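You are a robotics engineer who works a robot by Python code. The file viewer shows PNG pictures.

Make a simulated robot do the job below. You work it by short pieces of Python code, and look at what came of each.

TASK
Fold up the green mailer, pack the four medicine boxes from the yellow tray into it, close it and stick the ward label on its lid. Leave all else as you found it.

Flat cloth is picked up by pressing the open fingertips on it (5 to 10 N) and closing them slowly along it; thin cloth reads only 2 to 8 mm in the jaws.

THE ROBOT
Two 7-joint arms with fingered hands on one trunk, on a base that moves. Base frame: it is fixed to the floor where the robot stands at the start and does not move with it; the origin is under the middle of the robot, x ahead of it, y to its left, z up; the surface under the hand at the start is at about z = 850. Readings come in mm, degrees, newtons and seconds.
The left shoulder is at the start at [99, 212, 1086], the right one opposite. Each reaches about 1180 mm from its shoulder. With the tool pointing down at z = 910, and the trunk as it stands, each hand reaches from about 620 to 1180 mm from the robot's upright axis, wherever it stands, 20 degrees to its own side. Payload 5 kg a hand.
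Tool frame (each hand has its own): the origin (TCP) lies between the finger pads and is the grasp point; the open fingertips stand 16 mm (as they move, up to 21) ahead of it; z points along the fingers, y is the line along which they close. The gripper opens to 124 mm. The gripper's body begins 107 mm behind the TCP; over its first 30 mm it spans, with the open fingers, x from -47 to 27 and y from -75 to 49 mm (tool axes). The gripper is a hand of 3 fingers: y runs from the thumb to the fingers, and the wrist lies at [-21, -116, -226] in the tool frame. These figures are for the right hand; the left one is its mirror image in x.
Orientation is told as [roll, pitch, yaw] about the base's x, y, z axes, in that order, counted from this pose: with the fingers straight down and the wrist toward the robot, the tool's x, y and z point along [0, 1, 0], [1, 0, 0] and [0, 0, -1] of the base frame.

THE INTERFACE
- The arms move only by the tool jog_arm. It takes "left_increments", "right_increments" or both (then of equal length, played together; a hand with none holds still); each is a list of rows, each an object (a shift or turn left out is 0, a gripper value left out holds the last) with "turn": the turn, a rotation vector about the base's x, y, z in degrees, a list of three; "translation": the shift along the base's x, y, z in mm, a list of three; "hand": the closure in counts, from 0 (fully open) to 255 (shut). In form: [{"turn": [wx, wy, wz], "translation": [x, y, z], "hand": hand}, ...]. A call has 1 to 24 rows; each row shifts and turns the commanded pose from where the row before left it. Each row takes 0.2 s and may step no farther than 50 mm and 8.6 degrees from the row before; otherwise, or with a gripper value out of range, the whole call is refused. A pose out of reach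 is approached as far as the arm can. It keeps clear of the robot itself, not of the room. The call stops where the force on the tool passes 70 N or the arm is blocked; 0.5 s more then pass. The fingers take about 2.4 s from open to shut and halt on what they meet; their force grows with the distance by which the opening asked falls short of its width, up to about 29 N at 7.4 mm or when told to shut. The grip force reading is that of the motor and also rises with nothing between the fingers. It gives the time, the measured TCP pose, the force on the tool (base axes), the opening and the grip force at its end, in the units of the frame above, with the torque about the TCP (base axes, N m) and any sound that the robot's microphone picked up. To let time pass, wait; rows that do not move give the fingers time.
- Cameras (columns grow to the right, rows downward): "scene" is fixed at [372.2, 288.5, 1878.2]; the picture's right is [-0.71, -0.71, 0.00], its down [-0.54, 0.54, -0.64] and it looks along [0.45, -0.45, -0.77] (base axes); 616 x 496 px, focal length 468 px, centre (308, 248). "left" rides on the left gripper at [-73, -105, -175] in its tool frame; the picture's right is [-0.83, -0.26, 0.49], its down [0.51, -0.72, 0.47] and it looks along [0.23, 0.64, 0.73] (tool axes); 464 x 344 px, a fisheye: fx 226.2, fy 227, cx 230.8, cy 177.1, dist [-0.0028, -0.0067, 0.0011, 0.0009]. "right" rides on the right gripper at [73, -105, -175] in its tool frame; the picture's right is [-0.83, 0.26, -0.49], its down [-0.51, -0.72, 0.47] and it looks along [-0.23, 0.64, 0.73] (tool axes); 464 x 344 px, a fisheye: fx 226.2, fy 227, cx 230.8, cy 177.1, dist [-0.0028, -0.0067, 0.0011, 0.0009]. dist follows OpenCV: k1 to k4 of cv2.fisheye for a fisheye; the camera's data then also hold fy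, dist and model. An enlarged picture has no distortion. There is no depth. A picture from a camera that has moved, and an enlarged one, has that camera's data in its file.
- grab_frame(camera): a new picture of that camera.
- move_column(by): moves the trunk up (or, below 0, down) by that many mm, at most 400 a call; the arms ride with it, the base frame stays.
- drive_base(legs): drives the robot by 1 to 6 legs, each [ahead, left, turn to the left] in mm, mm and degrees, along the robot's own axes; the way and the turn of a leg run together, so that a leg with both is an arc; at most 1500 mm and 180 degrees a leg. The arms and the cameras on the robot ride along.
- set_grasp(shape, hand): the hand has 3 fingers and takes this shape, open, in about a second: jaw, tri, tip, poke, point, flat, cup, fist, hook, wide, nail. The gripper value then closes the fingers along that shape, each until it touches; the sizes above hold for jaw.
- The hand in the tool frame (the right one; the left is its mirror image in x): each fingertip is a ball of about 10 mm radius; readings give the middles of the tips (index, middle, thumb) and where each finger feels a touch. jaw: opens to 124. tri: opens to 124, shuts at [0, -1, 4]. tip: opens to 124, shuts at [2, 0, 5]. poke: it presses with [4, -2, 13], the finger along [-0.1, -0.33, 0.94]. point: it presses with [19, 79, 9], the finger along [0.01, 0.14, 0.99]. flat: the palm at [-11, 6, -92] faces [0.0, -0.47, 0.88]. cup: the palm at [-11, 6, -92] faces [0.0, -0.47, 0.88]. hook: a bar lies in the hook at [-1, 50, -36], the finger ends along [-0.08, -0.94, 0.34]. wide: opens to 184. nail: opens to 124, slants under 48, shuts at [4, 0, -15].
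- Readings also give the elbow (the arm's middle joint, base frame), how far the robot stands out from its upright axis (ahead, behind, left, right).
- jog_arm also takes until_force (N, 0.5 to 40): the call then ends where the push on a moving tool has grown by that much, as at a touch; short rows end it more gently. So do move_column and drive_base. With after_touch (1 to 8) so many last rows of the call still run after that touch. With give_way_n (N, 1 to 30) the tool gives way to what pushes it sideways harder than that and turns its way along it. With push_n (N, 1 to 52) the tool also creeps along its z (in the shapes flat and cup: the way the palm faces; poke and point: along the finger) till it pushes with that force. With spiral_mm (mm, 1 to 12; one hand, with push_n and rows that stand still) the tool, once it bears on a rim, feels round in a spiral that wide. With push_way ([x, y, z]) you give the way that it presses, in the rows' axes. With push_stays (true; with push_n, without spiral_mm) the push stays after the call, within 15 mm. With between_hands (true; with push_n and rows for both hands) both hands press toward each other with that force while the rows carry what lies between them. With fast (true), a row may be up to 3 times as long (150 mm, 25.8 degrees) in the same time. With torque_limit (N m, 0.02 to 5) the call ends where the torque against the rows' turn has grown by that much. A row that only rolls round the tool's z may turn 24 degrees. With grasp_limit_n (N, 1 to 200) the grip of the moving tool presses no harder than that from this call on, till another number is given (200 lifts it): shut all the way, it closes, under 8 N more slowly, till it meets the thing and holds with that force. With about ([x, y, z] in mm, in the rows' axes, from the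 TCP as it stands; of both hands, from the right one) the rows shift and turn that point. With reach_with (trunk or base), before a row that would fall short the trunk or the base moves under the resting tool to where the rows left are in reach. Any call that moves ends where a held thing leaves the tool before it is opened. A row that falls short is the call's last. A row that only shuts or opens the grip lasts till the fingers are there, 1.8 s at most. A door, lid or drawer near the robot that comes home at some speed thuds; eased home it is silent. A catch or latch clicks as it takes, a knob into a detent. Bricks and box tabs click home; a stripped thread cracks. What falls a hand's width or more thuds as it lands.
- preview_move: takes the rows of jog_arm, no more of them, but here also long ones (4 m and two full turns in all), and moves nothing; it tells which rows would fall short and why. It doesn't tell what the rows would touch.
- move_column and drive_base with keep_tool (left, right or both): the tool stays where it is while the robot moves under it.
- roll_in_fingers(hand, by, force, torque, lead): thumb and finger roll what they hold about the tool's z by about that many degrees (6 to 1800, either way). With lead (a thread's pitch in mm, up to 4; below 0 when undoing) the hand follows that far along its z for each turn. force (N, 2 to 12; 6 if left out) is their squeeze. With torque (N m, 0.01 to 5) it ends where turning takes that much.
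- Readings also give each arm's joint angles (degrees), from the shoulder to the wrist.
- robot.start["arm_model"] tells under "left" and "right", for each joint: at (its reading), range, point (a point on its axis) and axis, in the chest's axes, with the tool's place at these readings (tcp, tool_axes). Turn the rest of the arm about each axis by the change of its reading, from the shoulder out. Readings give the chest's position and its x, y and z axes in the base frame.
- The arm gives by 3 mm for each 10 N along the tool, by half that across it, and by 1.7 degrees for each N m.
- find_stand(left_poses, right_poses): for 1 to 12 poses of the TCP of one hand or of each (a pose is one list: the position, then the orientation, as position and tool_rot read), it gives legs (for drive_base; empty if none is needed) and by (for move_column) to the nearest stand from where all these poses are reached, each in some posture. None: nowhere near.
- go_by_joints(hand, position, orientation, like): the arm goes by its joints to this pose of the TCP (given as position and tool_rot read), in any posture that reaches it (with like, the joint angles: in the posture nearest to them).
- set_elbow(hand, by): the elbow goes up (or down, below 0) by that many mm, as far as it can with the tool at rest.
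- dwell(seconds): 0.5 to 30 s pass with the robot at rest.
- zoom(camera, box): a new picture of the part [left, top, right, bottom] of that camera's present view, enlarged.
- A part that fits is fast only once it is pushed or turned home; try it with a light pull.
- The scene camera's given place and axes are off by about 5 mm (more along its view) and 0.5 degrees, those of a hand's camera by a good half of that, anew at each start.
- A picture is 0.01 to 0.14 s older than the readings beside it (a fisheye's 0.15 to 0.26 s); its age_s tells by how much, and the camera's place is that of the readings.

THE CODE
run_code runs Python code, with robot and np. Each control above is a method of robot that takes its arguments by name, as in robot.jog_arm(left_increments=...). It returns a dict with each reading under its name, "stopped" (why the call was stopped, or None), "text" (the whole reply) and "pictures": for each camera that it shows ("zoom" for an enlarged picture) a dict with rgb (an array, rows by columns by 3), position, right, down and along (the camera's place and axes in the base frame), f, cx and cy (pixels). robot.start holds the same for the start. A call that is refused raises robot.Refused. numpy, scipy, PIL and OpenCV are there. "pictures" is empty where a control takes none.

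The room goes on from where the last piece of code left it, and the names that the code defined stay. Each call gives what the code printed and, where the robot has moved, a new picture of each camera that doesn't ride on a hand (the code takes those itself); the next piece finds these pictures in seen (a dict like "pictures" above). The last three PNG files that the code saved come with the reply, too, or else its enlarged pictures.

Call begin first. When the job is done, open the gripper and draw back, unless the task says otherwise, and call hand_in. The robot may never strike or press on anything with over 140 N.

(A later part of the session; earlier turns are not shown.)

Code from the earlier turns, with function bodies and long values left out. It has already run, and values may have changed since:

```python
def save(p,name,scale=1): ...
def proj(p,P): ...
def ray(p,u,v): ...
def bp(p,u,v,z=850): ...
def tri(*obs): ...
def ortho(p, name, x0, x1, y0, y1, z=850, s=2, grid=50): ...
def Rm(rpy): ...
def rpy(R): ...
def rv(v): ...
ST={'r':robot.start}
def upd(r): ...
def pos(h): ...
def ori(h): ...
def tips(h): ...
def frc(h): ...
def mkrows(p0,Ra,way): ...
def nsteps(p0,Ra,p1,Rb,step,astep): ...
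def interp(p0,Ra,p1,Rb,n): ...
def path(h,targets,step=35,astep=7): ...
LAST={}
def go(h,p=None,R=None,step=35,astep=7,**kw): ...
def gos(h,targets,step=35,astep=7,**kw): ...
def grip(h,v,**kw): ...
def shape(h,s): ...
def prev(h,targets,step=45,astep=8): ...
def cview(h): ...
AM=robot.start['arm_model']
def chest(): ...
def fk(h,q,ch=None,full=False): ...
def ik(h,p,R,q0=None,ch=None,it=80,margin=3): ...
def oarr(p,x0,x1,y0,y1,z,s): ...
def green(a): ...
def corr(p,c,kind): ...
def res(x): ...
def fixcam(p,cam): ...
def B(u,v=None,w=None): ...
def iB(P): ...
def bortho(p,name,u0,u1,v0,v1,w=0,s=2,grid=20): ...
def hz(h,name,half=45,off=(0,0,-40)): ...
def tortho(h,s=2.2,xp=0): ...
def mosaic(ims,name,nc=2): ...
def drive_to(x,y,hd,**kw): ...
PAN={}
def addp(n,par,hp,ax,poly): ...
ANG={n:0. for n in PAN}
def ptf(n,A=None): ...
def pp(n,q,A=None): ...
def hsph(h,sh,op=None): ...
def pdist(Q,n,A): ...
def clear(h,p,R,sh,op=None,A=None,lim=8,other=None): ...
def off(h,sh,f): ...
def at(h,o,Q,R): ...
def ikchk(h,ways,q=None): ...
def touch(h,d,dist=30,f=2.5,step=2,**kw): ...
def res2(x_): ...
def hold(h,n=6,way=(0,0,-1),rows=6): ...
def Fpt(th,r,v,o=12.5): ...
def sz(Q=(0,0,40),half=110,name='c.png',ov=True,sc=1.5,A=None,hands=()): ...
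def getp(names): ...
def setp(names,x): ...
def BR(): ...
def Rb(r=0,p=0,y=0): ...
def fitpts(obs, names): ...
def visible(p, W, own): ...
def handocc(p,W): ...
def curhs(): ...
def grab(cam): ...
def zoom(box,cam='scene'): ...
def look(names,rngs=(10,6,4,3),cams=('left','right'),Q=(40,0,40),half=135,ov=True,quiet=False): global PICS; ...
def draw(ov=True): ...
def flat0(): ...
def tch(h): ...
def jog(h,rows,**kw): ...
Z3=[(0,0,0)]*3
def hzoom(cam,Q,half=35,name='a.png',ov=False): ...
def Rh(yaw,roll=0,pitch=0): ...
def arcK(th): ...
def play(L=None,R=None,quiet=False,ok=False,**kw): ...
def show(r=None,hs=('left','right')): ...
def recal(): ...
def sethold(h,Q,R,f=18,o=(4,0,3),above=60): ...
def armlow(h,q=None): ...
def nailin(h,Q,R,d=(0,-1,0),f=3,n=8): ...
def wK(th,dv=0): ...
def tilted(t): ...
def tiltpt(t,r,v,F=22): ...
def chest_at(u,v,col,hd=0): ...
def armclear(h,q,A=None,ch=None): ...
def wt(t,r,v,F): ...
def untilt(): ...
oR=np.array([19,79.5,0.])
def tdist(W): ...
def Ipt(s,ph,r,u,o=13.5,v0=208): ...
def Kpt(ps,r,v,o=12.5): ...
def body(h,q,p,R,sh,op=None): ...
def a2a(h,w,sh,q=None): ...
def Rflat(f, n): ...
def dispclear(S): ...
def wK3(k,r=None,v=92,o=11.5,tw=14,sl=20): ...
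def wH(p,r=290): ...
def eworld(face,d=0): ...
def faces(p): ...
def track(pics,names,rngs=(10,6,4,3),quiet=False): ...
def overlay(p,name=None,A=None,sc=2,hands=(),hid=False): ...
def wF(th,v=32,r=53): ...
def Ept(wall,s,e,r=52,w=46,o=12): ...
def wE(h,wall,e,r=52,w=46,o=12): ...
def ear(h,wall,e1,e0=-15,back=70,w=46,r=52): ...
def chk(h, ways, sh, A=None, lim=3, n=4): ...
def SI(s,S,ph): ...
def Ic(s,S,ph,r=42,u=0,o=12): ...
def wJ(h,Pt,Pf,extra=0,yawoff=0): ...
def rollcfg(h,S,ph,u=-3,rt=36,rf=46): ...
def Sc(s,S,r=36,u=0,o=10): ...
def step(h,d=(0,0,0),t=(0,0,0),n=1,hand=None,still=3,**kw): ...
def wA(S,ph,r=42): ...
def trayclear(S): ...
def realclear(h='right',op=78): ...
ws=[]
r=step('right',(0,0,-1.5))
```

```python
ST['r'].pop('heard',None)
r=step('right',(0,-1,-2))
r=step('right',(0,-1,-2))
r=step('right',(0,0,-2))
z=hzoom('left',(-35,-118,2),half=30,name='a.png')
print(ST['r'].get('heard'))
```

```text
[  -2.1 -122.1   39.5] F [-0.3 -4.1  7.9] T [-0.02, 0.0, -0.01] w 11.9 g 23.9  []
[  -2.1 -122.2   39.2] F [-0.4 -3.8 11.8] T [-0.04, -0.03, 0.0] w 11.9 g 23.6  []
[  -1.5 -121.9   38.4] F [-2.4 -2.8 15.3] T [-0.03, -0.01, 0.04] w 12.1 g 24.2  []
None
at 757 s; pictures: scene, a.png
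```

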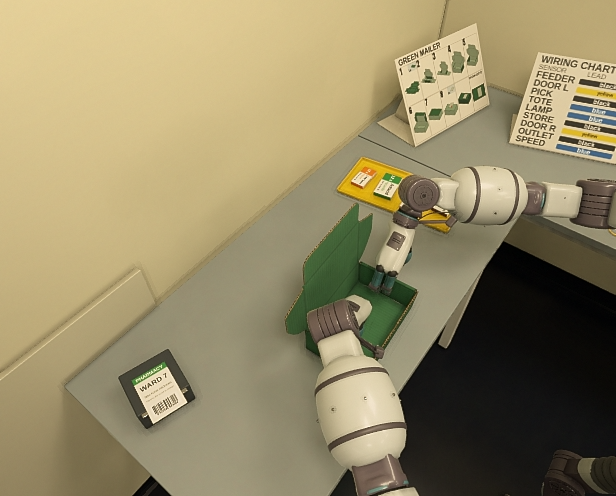

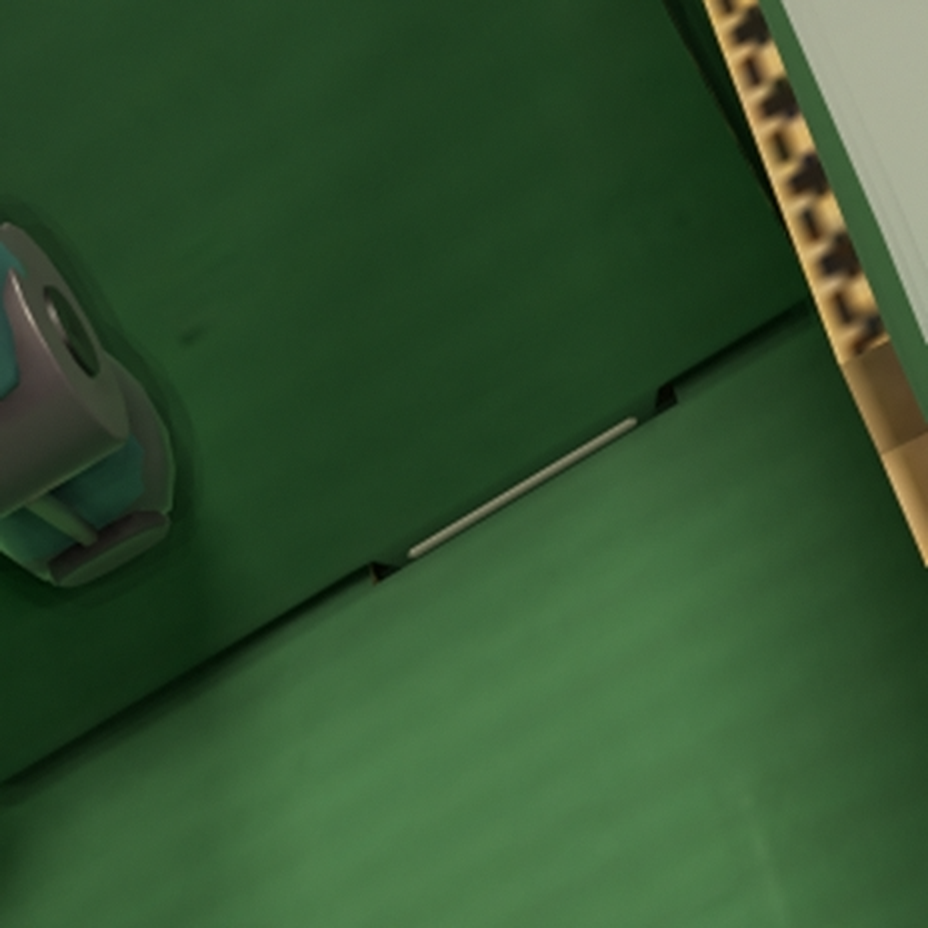

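```python
r=step('right',(0,0,3))
for i in range(3):
    r=step('right',(0,0,0),(-3,0,0))
    if 'click' in r['text']: break
z=hzoom('left',(-35,-118,2),half=30,name='a.png')
print(ST['r'].get('heard'))
```

```text
[  -1.7 -121.8   38.6] F [-1.2 -3.   9.5] T [-0.05, 0.03, 0.02] w 12.1 g 23.9  []
[  -1.5 -121.7   38.6] F [-0.7 -1.3  9.3] T [0.07, 0.01, 0.05] w 12.2 g 25.0  []
[  -1.6 -121.5   38.5] F [-0.2 -0.3  8.8] T [0.04, 0.01, 0.06] w 12.1 g 25.2  ['heard: click, click, click, click']
click, click, click, click
at 760 s; pictures: scene, a.png
```

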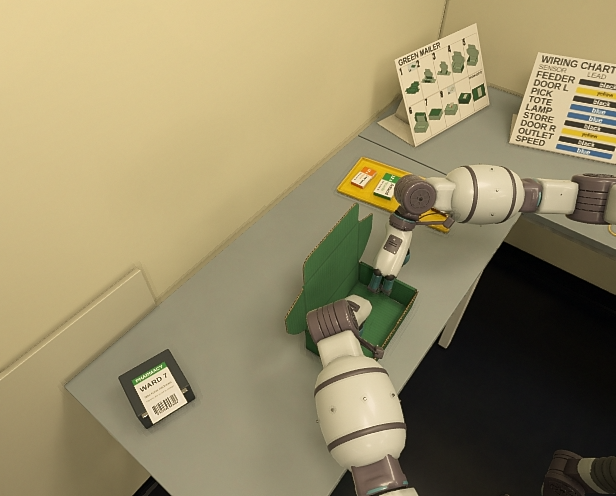

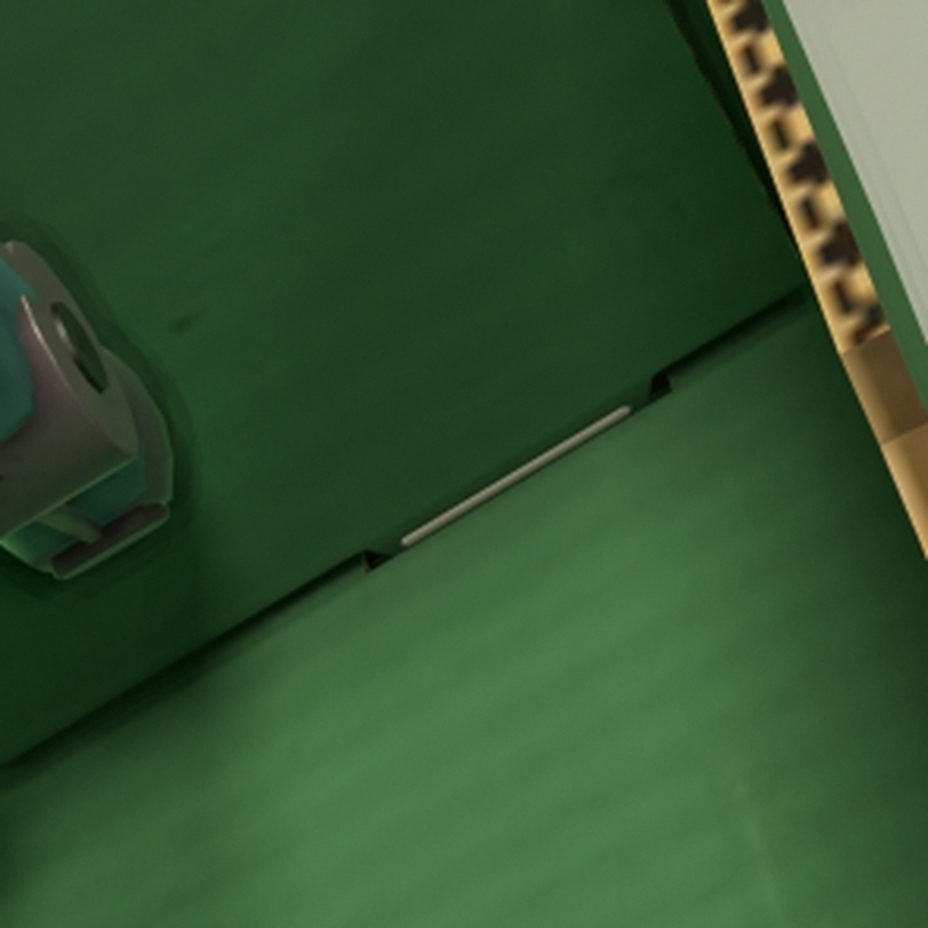

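```python
r=step('right',(0,0,0),(-3,0,0))
z=hzoom('left',(-35,-118,2),half=30,name='a.png')
r=step('right',(0,0,2),(1.5,0,0))
r=step('right',hand=222)
r=step('right',hand=205)
r=step('right',hand=160)
z=hzoom('left',(-35,-118,2),half=30,name='b.png')
sz((-20,-110,10),half=45,name='c.png',ov=False)
```

```text
[  -3.1 -121.9   39.8] F [-0.   0.4  9. ] T [0.08, 0.04, 0.05] w 12.1 g 23.7  ['heard: click, click']
[  -3.2 -122.3   40. ] F [0.4 0.7 5.2] T [0.06, 0.01, 0.02] w 12.0 g 24.1  []
[  -2.  -122.8   38.9] F [-0.5  0.5  0. ] T [-0.01, -0.05, 0.0] w 13.2 g 0.0  ['heard: click, click']
[  -2.1 -122.5   38.9] F [-0. -0.  0.] T [0.0, 0.0, 0.03] w 19.8 g 0.1  []
[  -2.2 -122.4   38.8] F [ 0. -0.  0.] T [-0.01, -0.03, 0.0] w 40.8 g 0.1  []
at 776 s; pictures: scene, a.png, b.png, c.png
```

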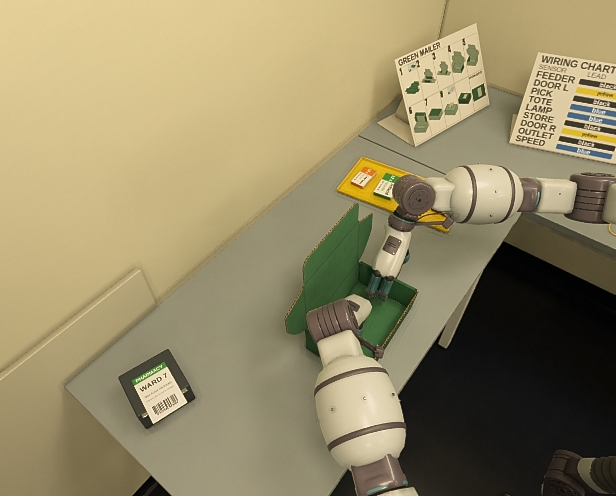

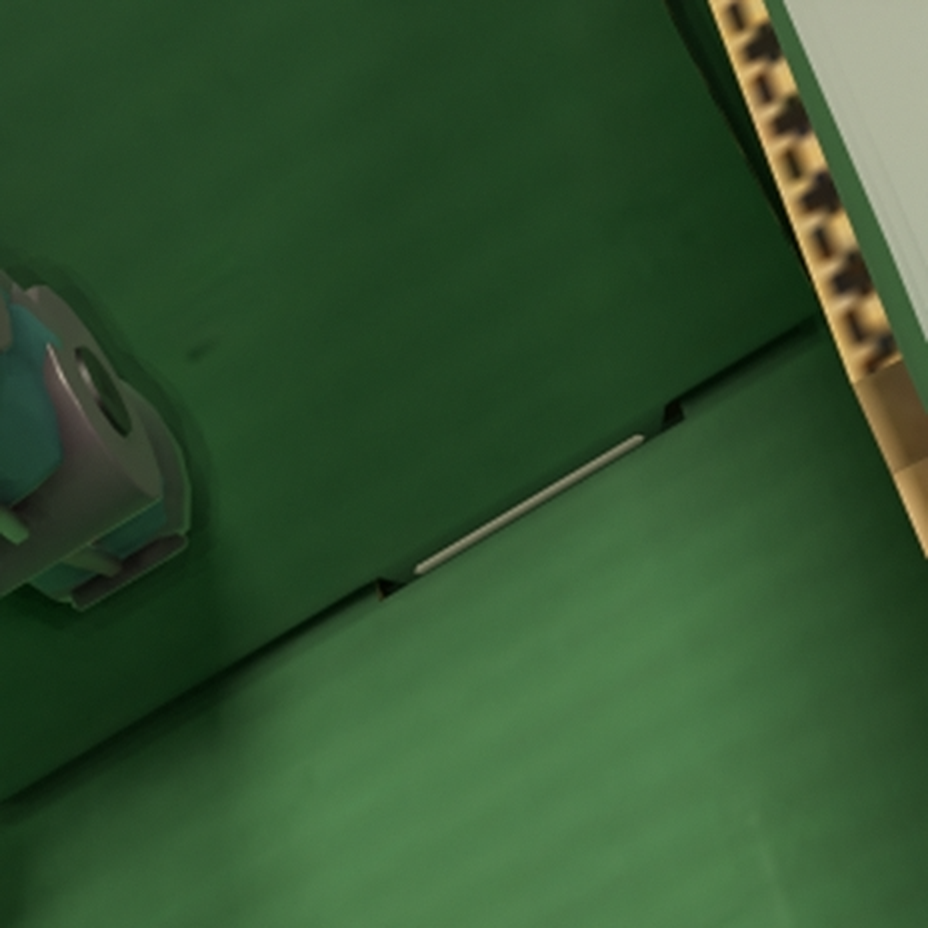

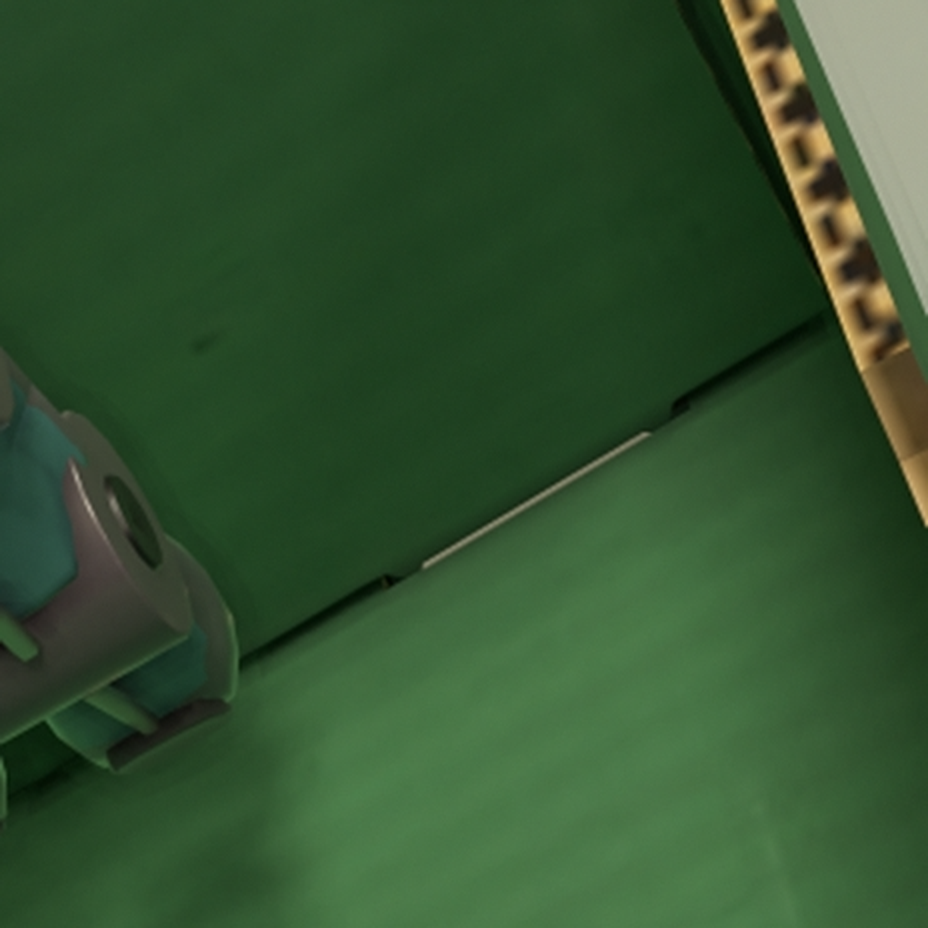

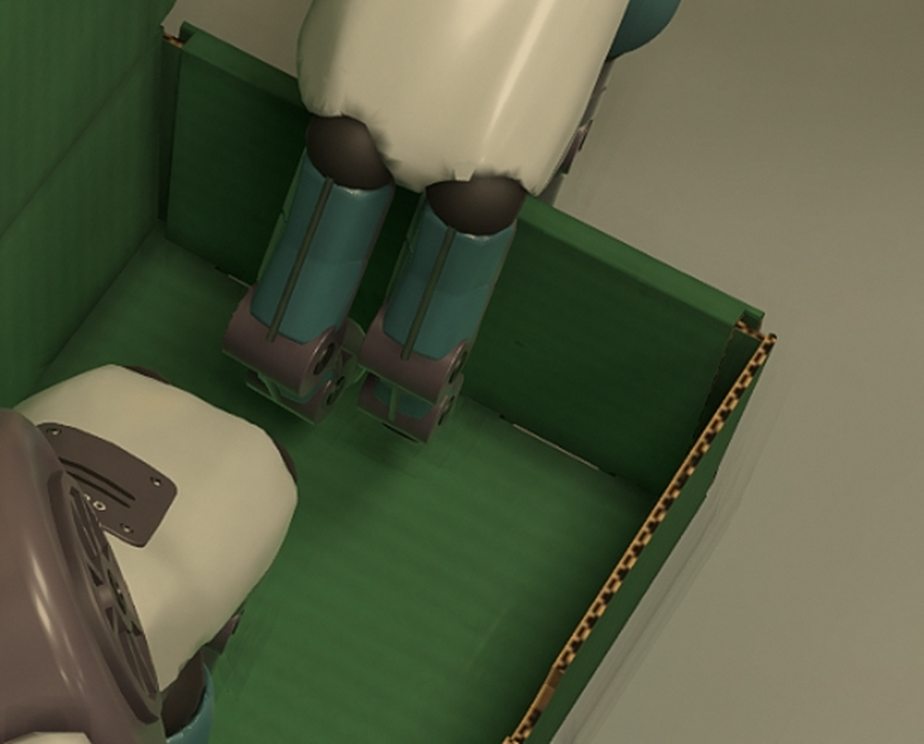

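```python
go('right',pos('right')+[0,0,90])
go('right',B(0,-190,150),Rb(0,0,70))
shape('right','point')
look(['SR','PR','IR','SL','F','K'],Q=(0,-40,50))
Rp=Rb(0,8,70)
print(chk('right',[at('right',oR,(0,-122,110),Rp),at('right',oR,(0,-122,90),Rp)],'point'))
print(pp('PR',(0,-208,-2.8)),pp('PR',(0,-211,-2.8)),pp('IR',(0,-287,0)))
```

```text
right box [  -2.5 -122.2  126.8] rot [-0.1  3.2 90.1] F [ 0.4 -0.5  0. ] w 40.8 g 0.0 jaw J [66, 37, -52, 93, 85, -80, -46]
right box [   0.7 -190.1  149.2] rot [ 0.2 -0.4 70.1] F [ 0.7 -0.8 -0.6] w 40.9 g 0.0 jaw J [62, 46, -46, 100, 82, -71, -30]
right box [   0.9 -189.7  149.2] rot [ 0.2 -0.1 70.2] F [-0.4 -0.1 -0.6] w 0.0 g 0.1 point J [62, 46, -46, 100, 82, -72, -30]
[[18.4, 79.0, -0.7], [-13.4, -10.5, -63.3], [25.2, 40.3, -34.1]]
{'SR': 90.6, 'PR': 69.6, 'IR': 107.7, 'SL': 87.3, 'F': 86.4, 'K': 85.7} n 721 med 0.68
{'PR:ixT': 1.8, 'IR:ixT': 2.2}
[   0.  -122.3   79.6] [   0.  -119.5   80.6] [   0.  -117.7    3.3]
at 781 s; pictures: scene, a.png, b.png, c.png
```

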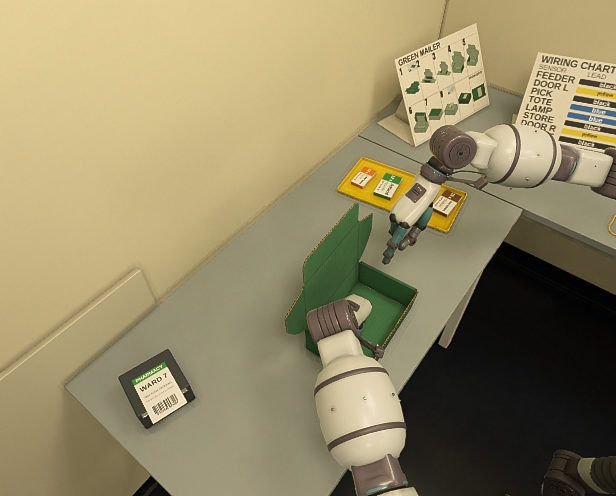

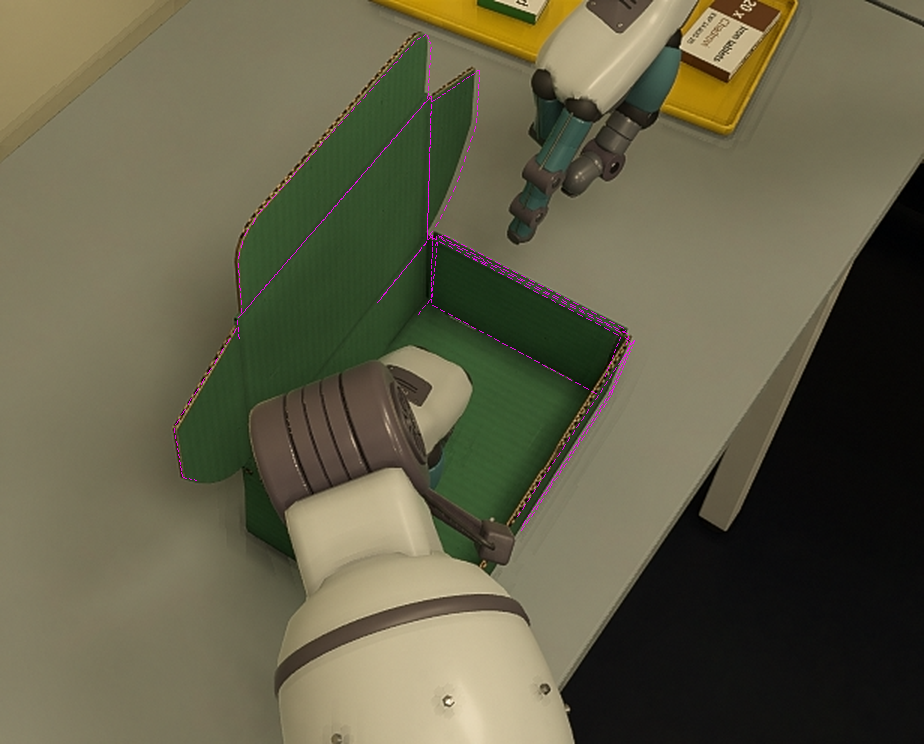

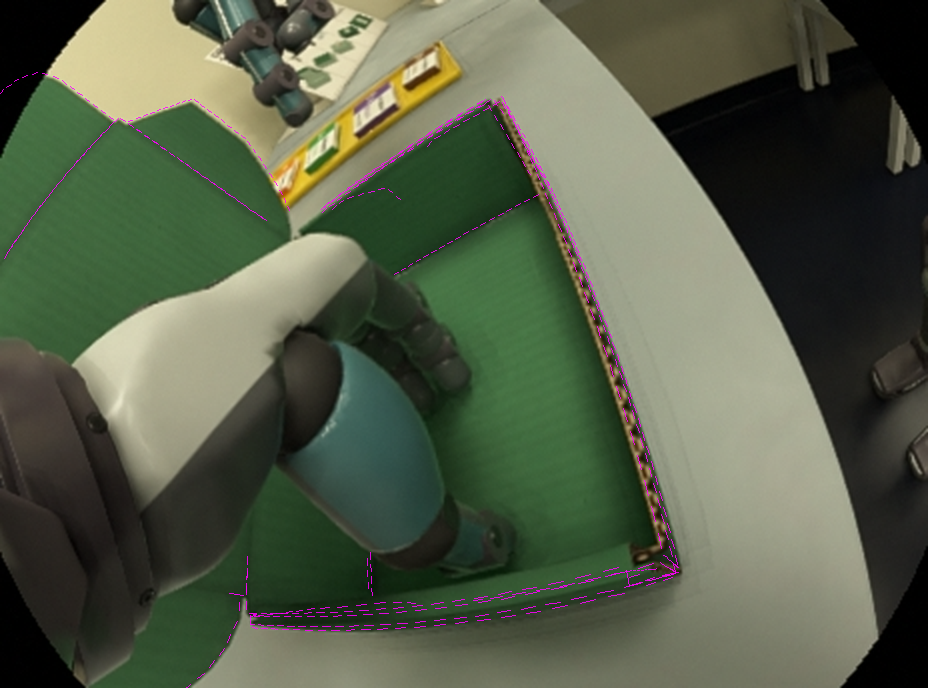

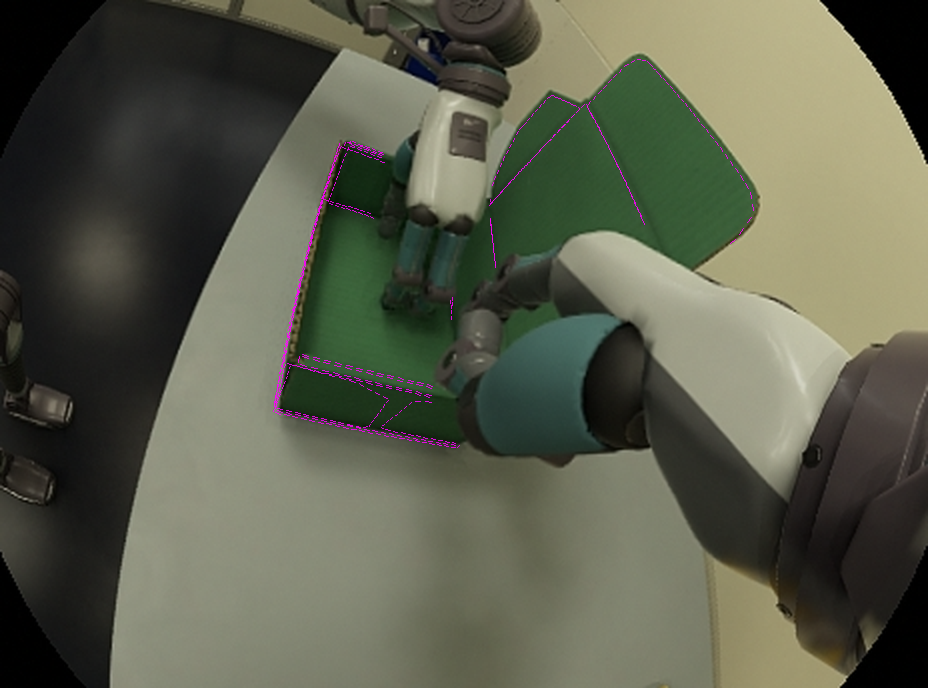

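```python
look(['cx','cy','yaw','SR','SL','F','K'] if False else ['SR'],Q=(0,-40,50),quiet=True)
gos('right',[at('right',oR,(0,-120.5,110),Rp),at('right',oR,(0,-120.5,95),Rp)])
touch('right',(0,0,-1),dist=14,f=3)
jog('right',Z3*4,push_n=15,push_way=[0,0,-1]); print(LAST['r'].get('heard'))
z=hzoom('left',(-35,-118,2),half=30,name='a.png')
go('right',pos('right')+[0,0,40])
z=hzoom('left',(-35,-118,2),half=30,name='b.png')
sz((-0,-110,20),half=45,name='c.png',ov=False)
```

```text
right box [  -8.9 -202.1  105.4] rot [-0.5  8.1 69.7] F [-0.4  0.8  0.6] w 119.1 g 0.1 point J [62, 46, -50, 99, 77, -75, -28]
[  -7.8 -200.8   95. ] F [-1.1 -2.7 12.8] tch [array([   3.5, -120.7,   79.9]), None, None] 
None
right box [ -10.1 -202.4  129.7] rot [-0.3  8.2 69.8] F [0.1 0.3 0. ] w 119.2 g 0.1 point J [64, 46, -50, 100, 77, -77, -27]
at 788 s; pictures: scene, a.png, b.png, c.png
```

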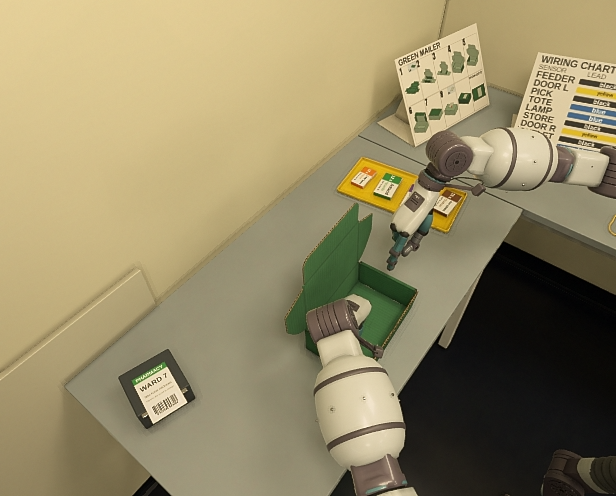

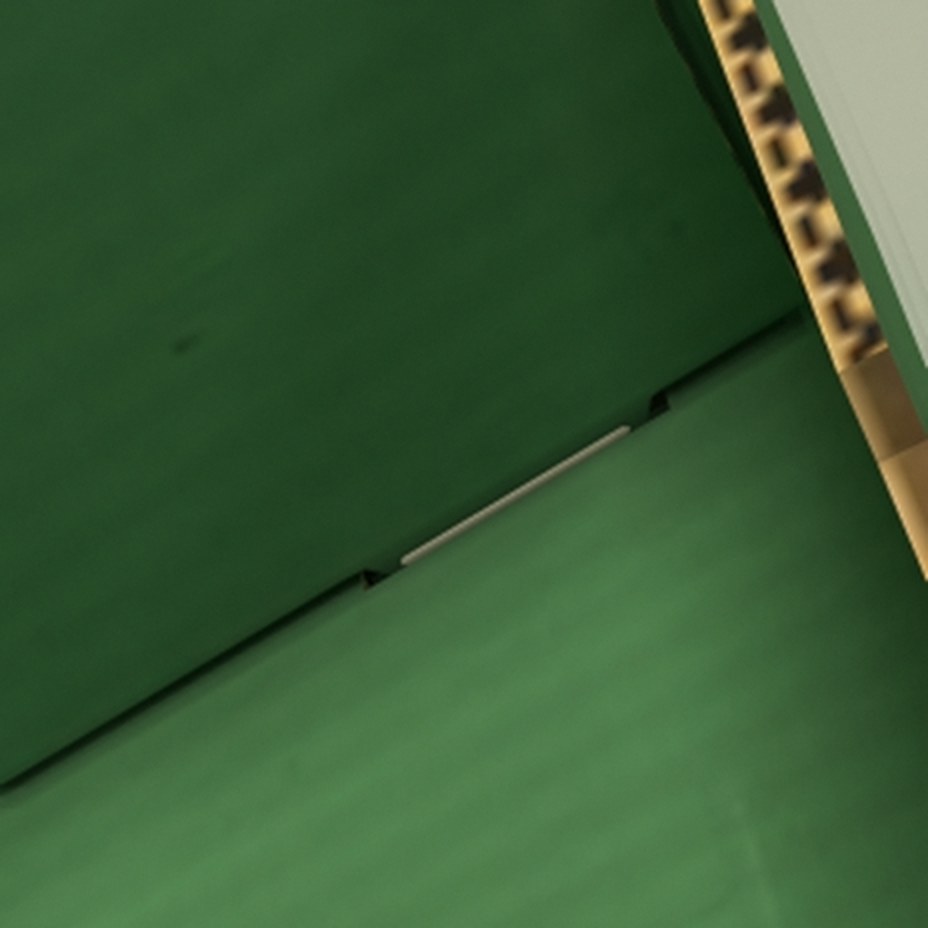

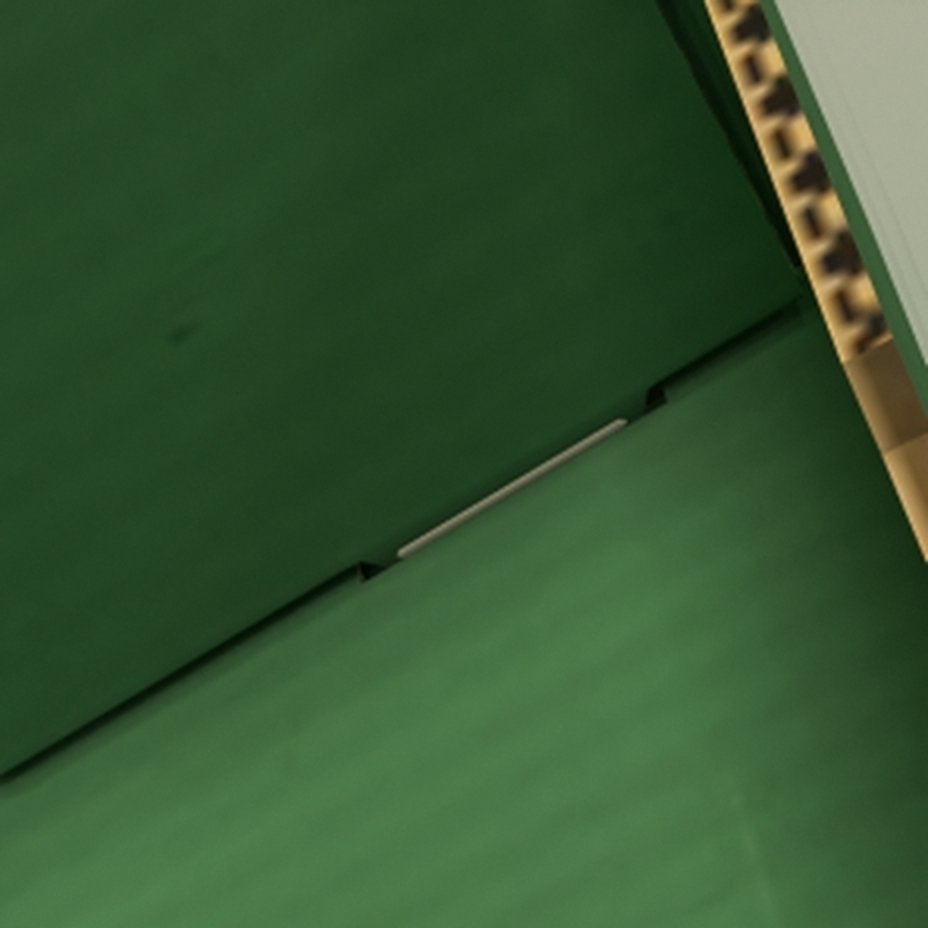

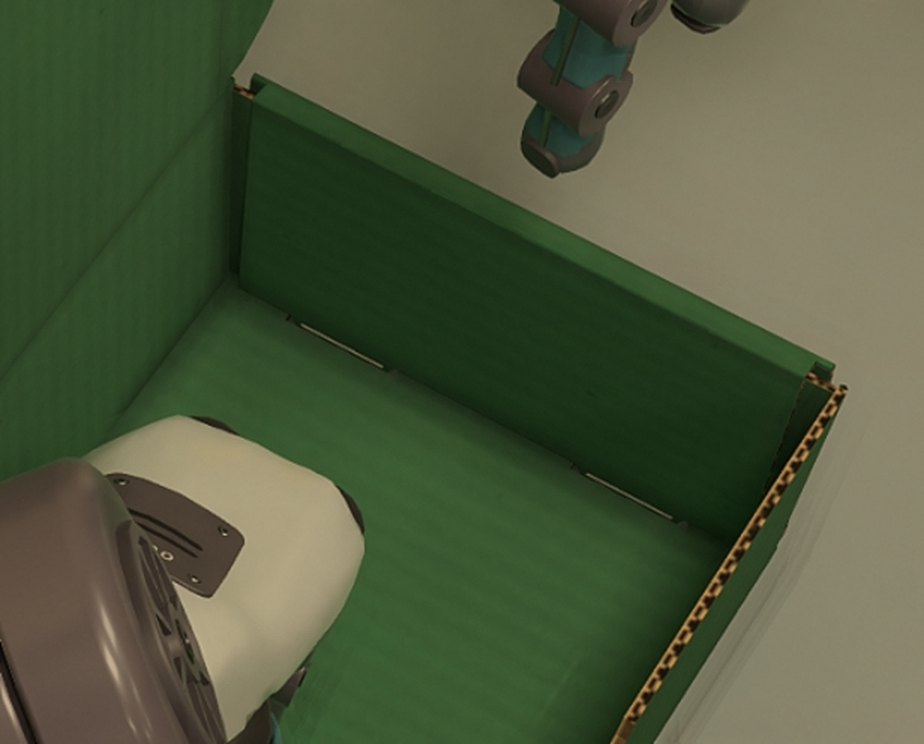

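```python
z=hzoom('right',(-35,118,2),half=22,name='a.png')
p=grab('right');save(p,'b.png',2)
print(iB(p['position']))
```

```text
[-106.9 -252.5  320.5]
at 788 s; pictures: a.png, b.png
```

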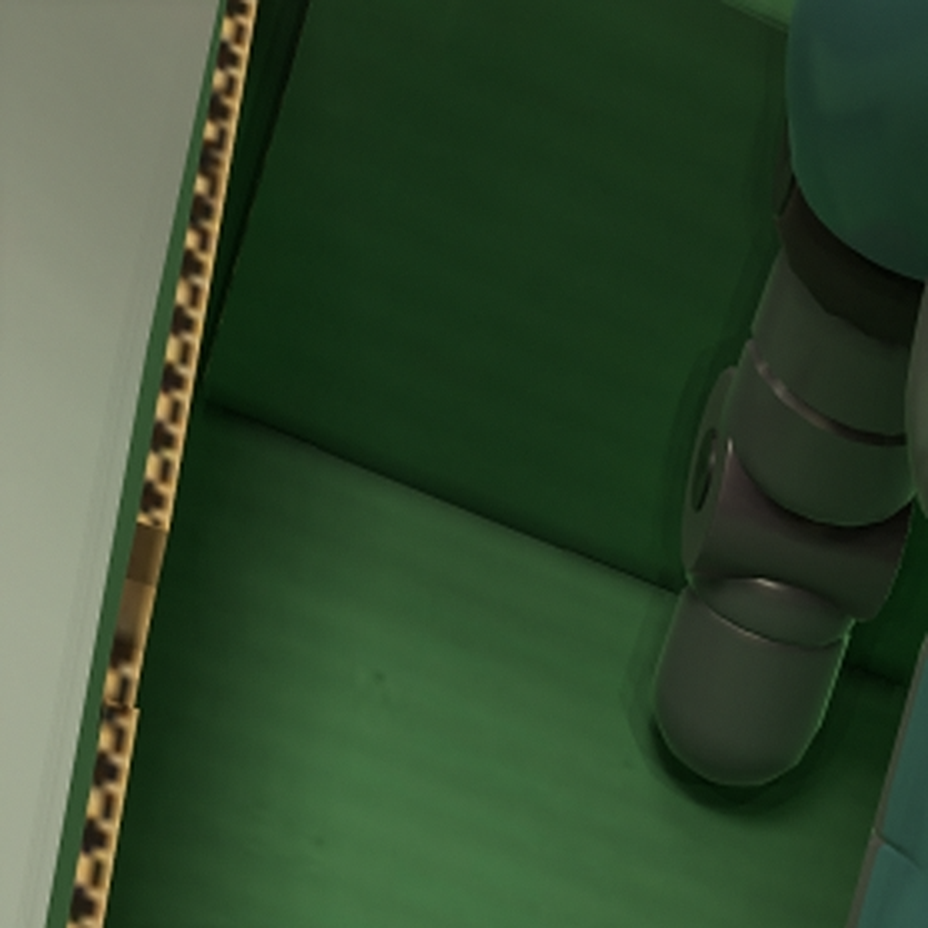

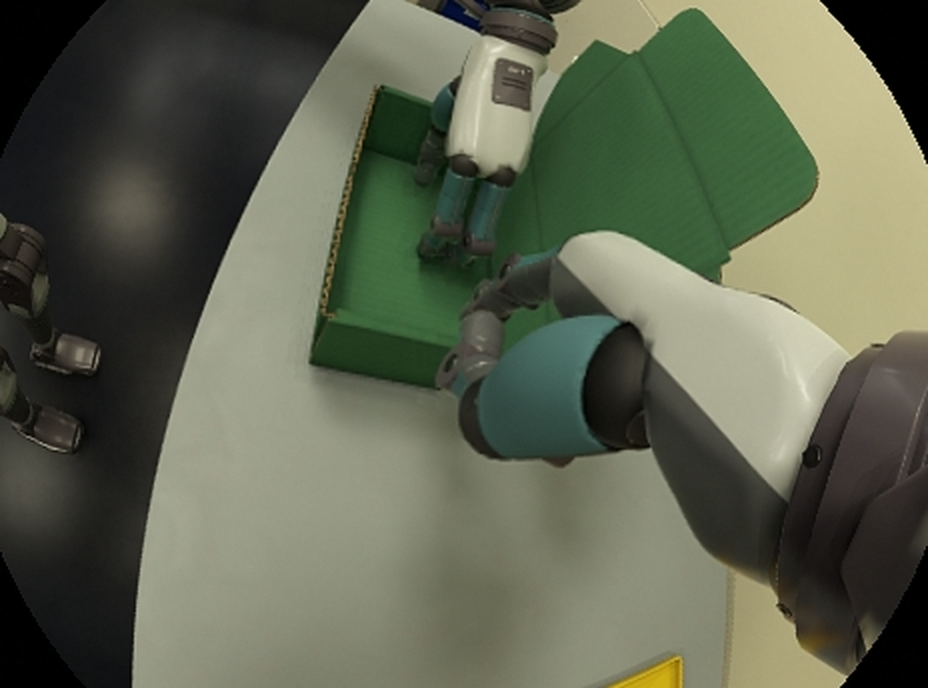

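```python
gos('right',[at('right',oR,(0,-118,110),Rp),at('right',oR,(0,-118,95),Rp)],quiet=True)
touch('right',(0,0,-1),dist=14,f=3);print(tch('right'))
jog('right',Z3*4,push_n=18,push_way=[0,0,-1]); print(LAST['r'].get('heard'))
z=hzoom('left',(-35,-118,2),half=30,name='a.png')
jog('right',[(0,-1,0)]*4+Z3*2,push_n=18,push_way=[0,0,-1]); print(LAST['r'].get('heard'))
z=hzoom('left',(-35,-118,2),half=30,name='b.png')
sz((-0,-110,20),half=45,name='c.png',ov=False)
```

```text
[array([   0.3, -118.8,   82.5]), None, None]
[  -8.1 -196.4   93.5] F [-0.8 -1.5 14.5] tch [array([   0.4, -118. ,   80.6]), None, None] 
None
[  -8.9 -198.6   92.7] F [-0.8  1.9 17.4] tch [array([  -0.3, -118.1,   80.1]), None, None] 
None
at 796 s; pictures: scene, a.png, b.png, c.png
```

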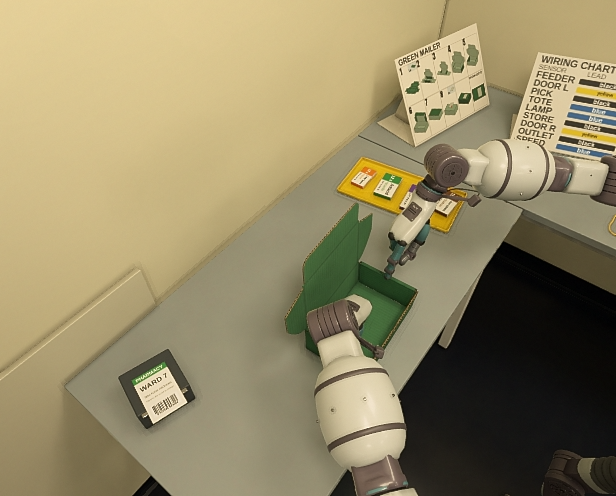

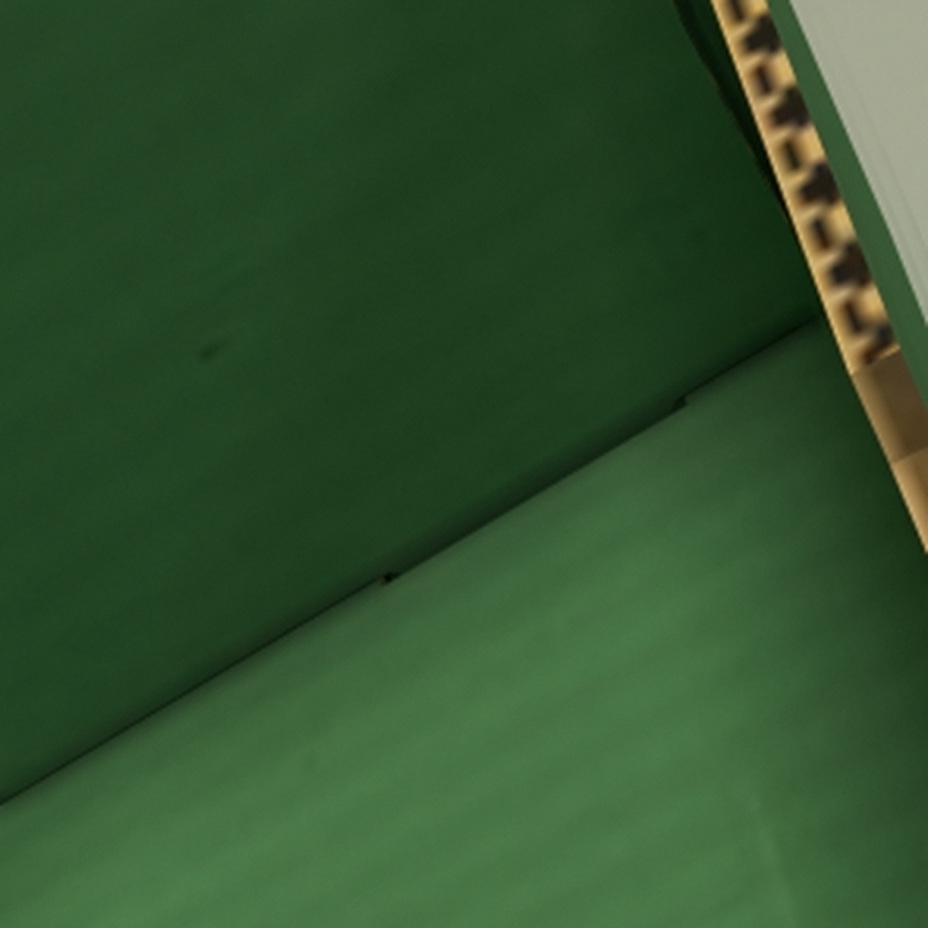

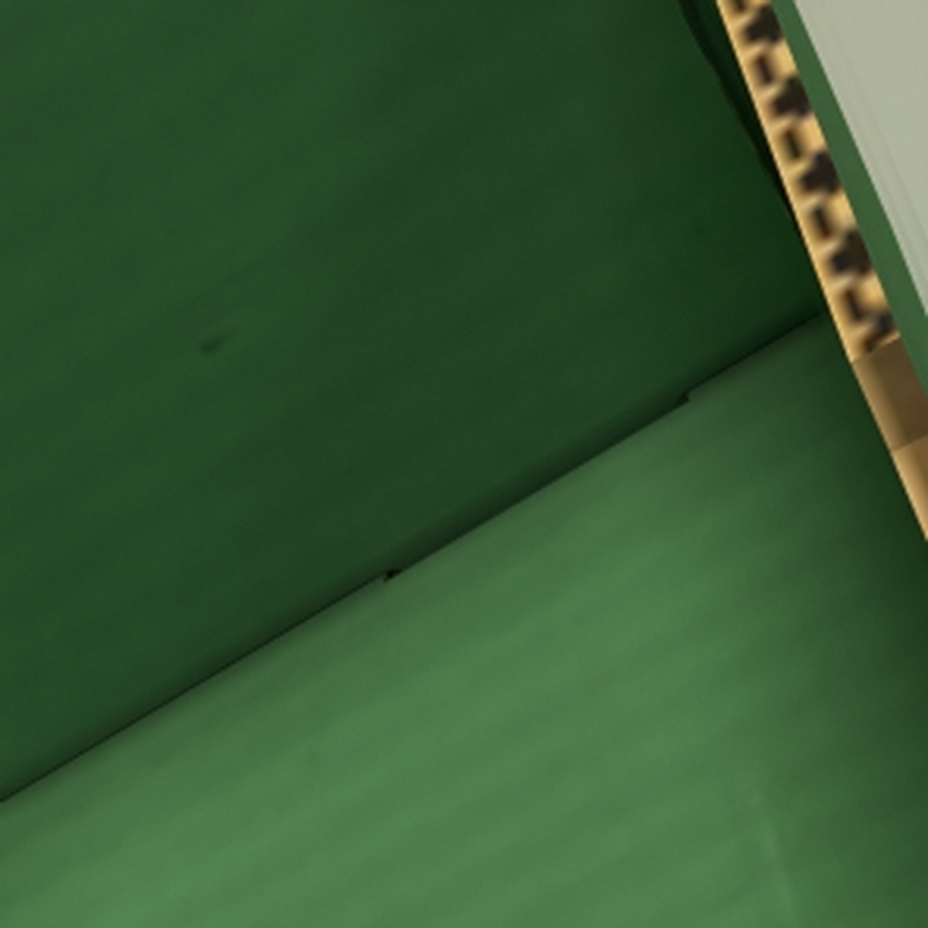

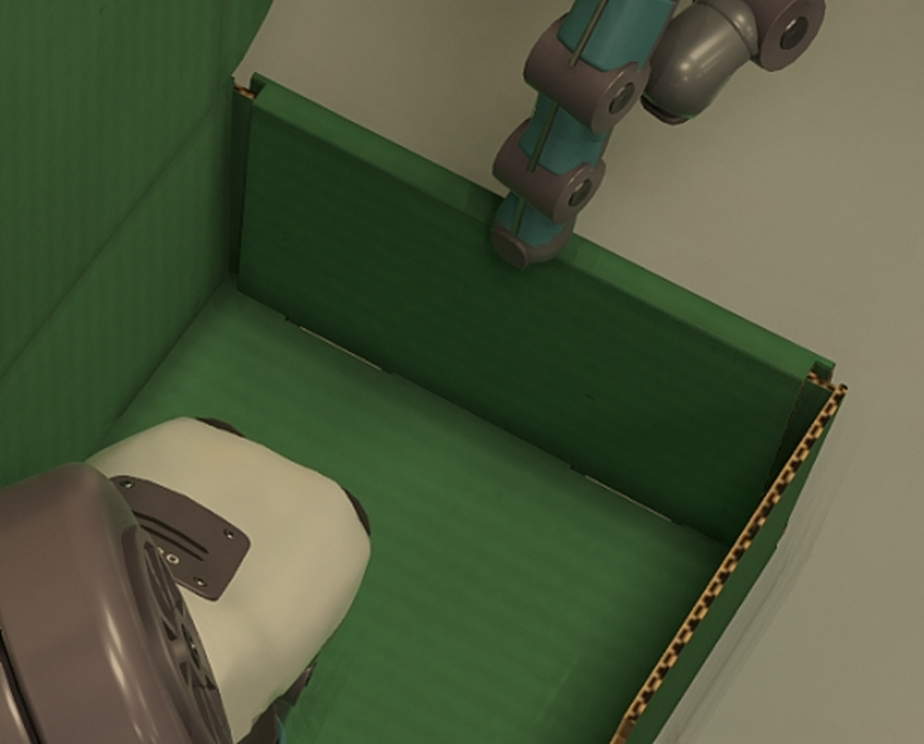

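```python
go('right',pos('right')+[0,0,60])
ANG.update({'PR':88,'IR':92})
look(['x','y','yaw','SR','SL','F','K','lid','T','DR','DL'],Q=(30,-20,90),half=150)
print(PAN['DR'] if not isinstance(PAN['DR'],dict) else {k:v for k,v in PAN['DR'].items()})
print(PAN['T']);print(PAN['lid']);print(PAN['K']);print(PAN['F'])
print(AM['right']['range'],AM['left']['range'])
```

```text
right box [  -7.6 -202.3  144.8] rot [ 0.1  7.9 70. ] F [-0.3  0.5  0.1] w 0.0 g 0.0 point J [64, 46, -48, 100, 78, -78, -27]
{'x': 713.7, 'y': -236.8, 'yaw': 10.1, 'SR': 89.2, 'SL': 86.1, 'F': 84.7, 'K': 86.0, 'lid': 0.8, 'T': 0.8, 'DR': -0.5, 'DL': 1.7} n 812 med 0.41
('lid', array([   0. , -115. ,   -1.4]), array([-1.,  0.,  0.]), array([[ 160., -115.,    0.],
       [ 161., -126.,    0.],
       [ 167., -139.,    0.],
       [ 176., -151.,    0.],
       [ 189., -162.,    0.],
       [ 224., -184.,    0.],
       [ 280., -184.,    0.],
       [ 304., -115.,    0.]]))
('lid', array([311. ,   0. ,  -1.4]), array([ 0., -1.,  0.]), array([[ 311., -110.,    0.],
       [ 362., -110.,    0.],
       [ 377., -104.,    0.],
       [ 383.,  -89.,    0.],
       [ 383.,   89.,    0.],
       [ 377.,  104.,    0.],
       [ 362.,  110.,    0.],
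       [ 311.,  110.,    0.]]))
('K', array([157. ,   0. ,  -1.4]), array([ 0., -1.,  0.]), array([[ 157., -115.,    0.],
       [ 311., -115.,    0.],
       [ 311.,  115.,    0.],
       [ 157.,  115.,    0.]]))
('base', array([79.5,  0. , -1.4]), array([ 0., -1.,  0.]), array([[  79.5, -123. ,    0. ],
       [ 157. , -123. ,    0. ],
       [ 157. ,  123. ,    0. ],
       [  79.5,  123. ,    0. ]]))
('base', array([-79.5,   0. ,  -1.4]), array([0., 1., 0.]), array([[ -79.5, -123. ,    0. ],
       [-157.5, -123. ,    0. ],
       [-157.5,  123. ,    0. ],
       [ -79.5,  123. ,    0. ]]))
[[-66.0, 170.0], [-23.0, 147.0], [-147.0, 147.0], [2.0, 144.0], [-164.0, 164.0], [-115.0, 115.0], [-172.0, 172.0]] [[-66.0, 170.0], [-23.0, 147.0], [-147.0, 147.0], [2.0, 144.0], [-164.0, 164.0], [-115.0, 115.0], [-172.0, 172.0]]
at 797 s; pictures: scene, a.png, b.png, c.png
```

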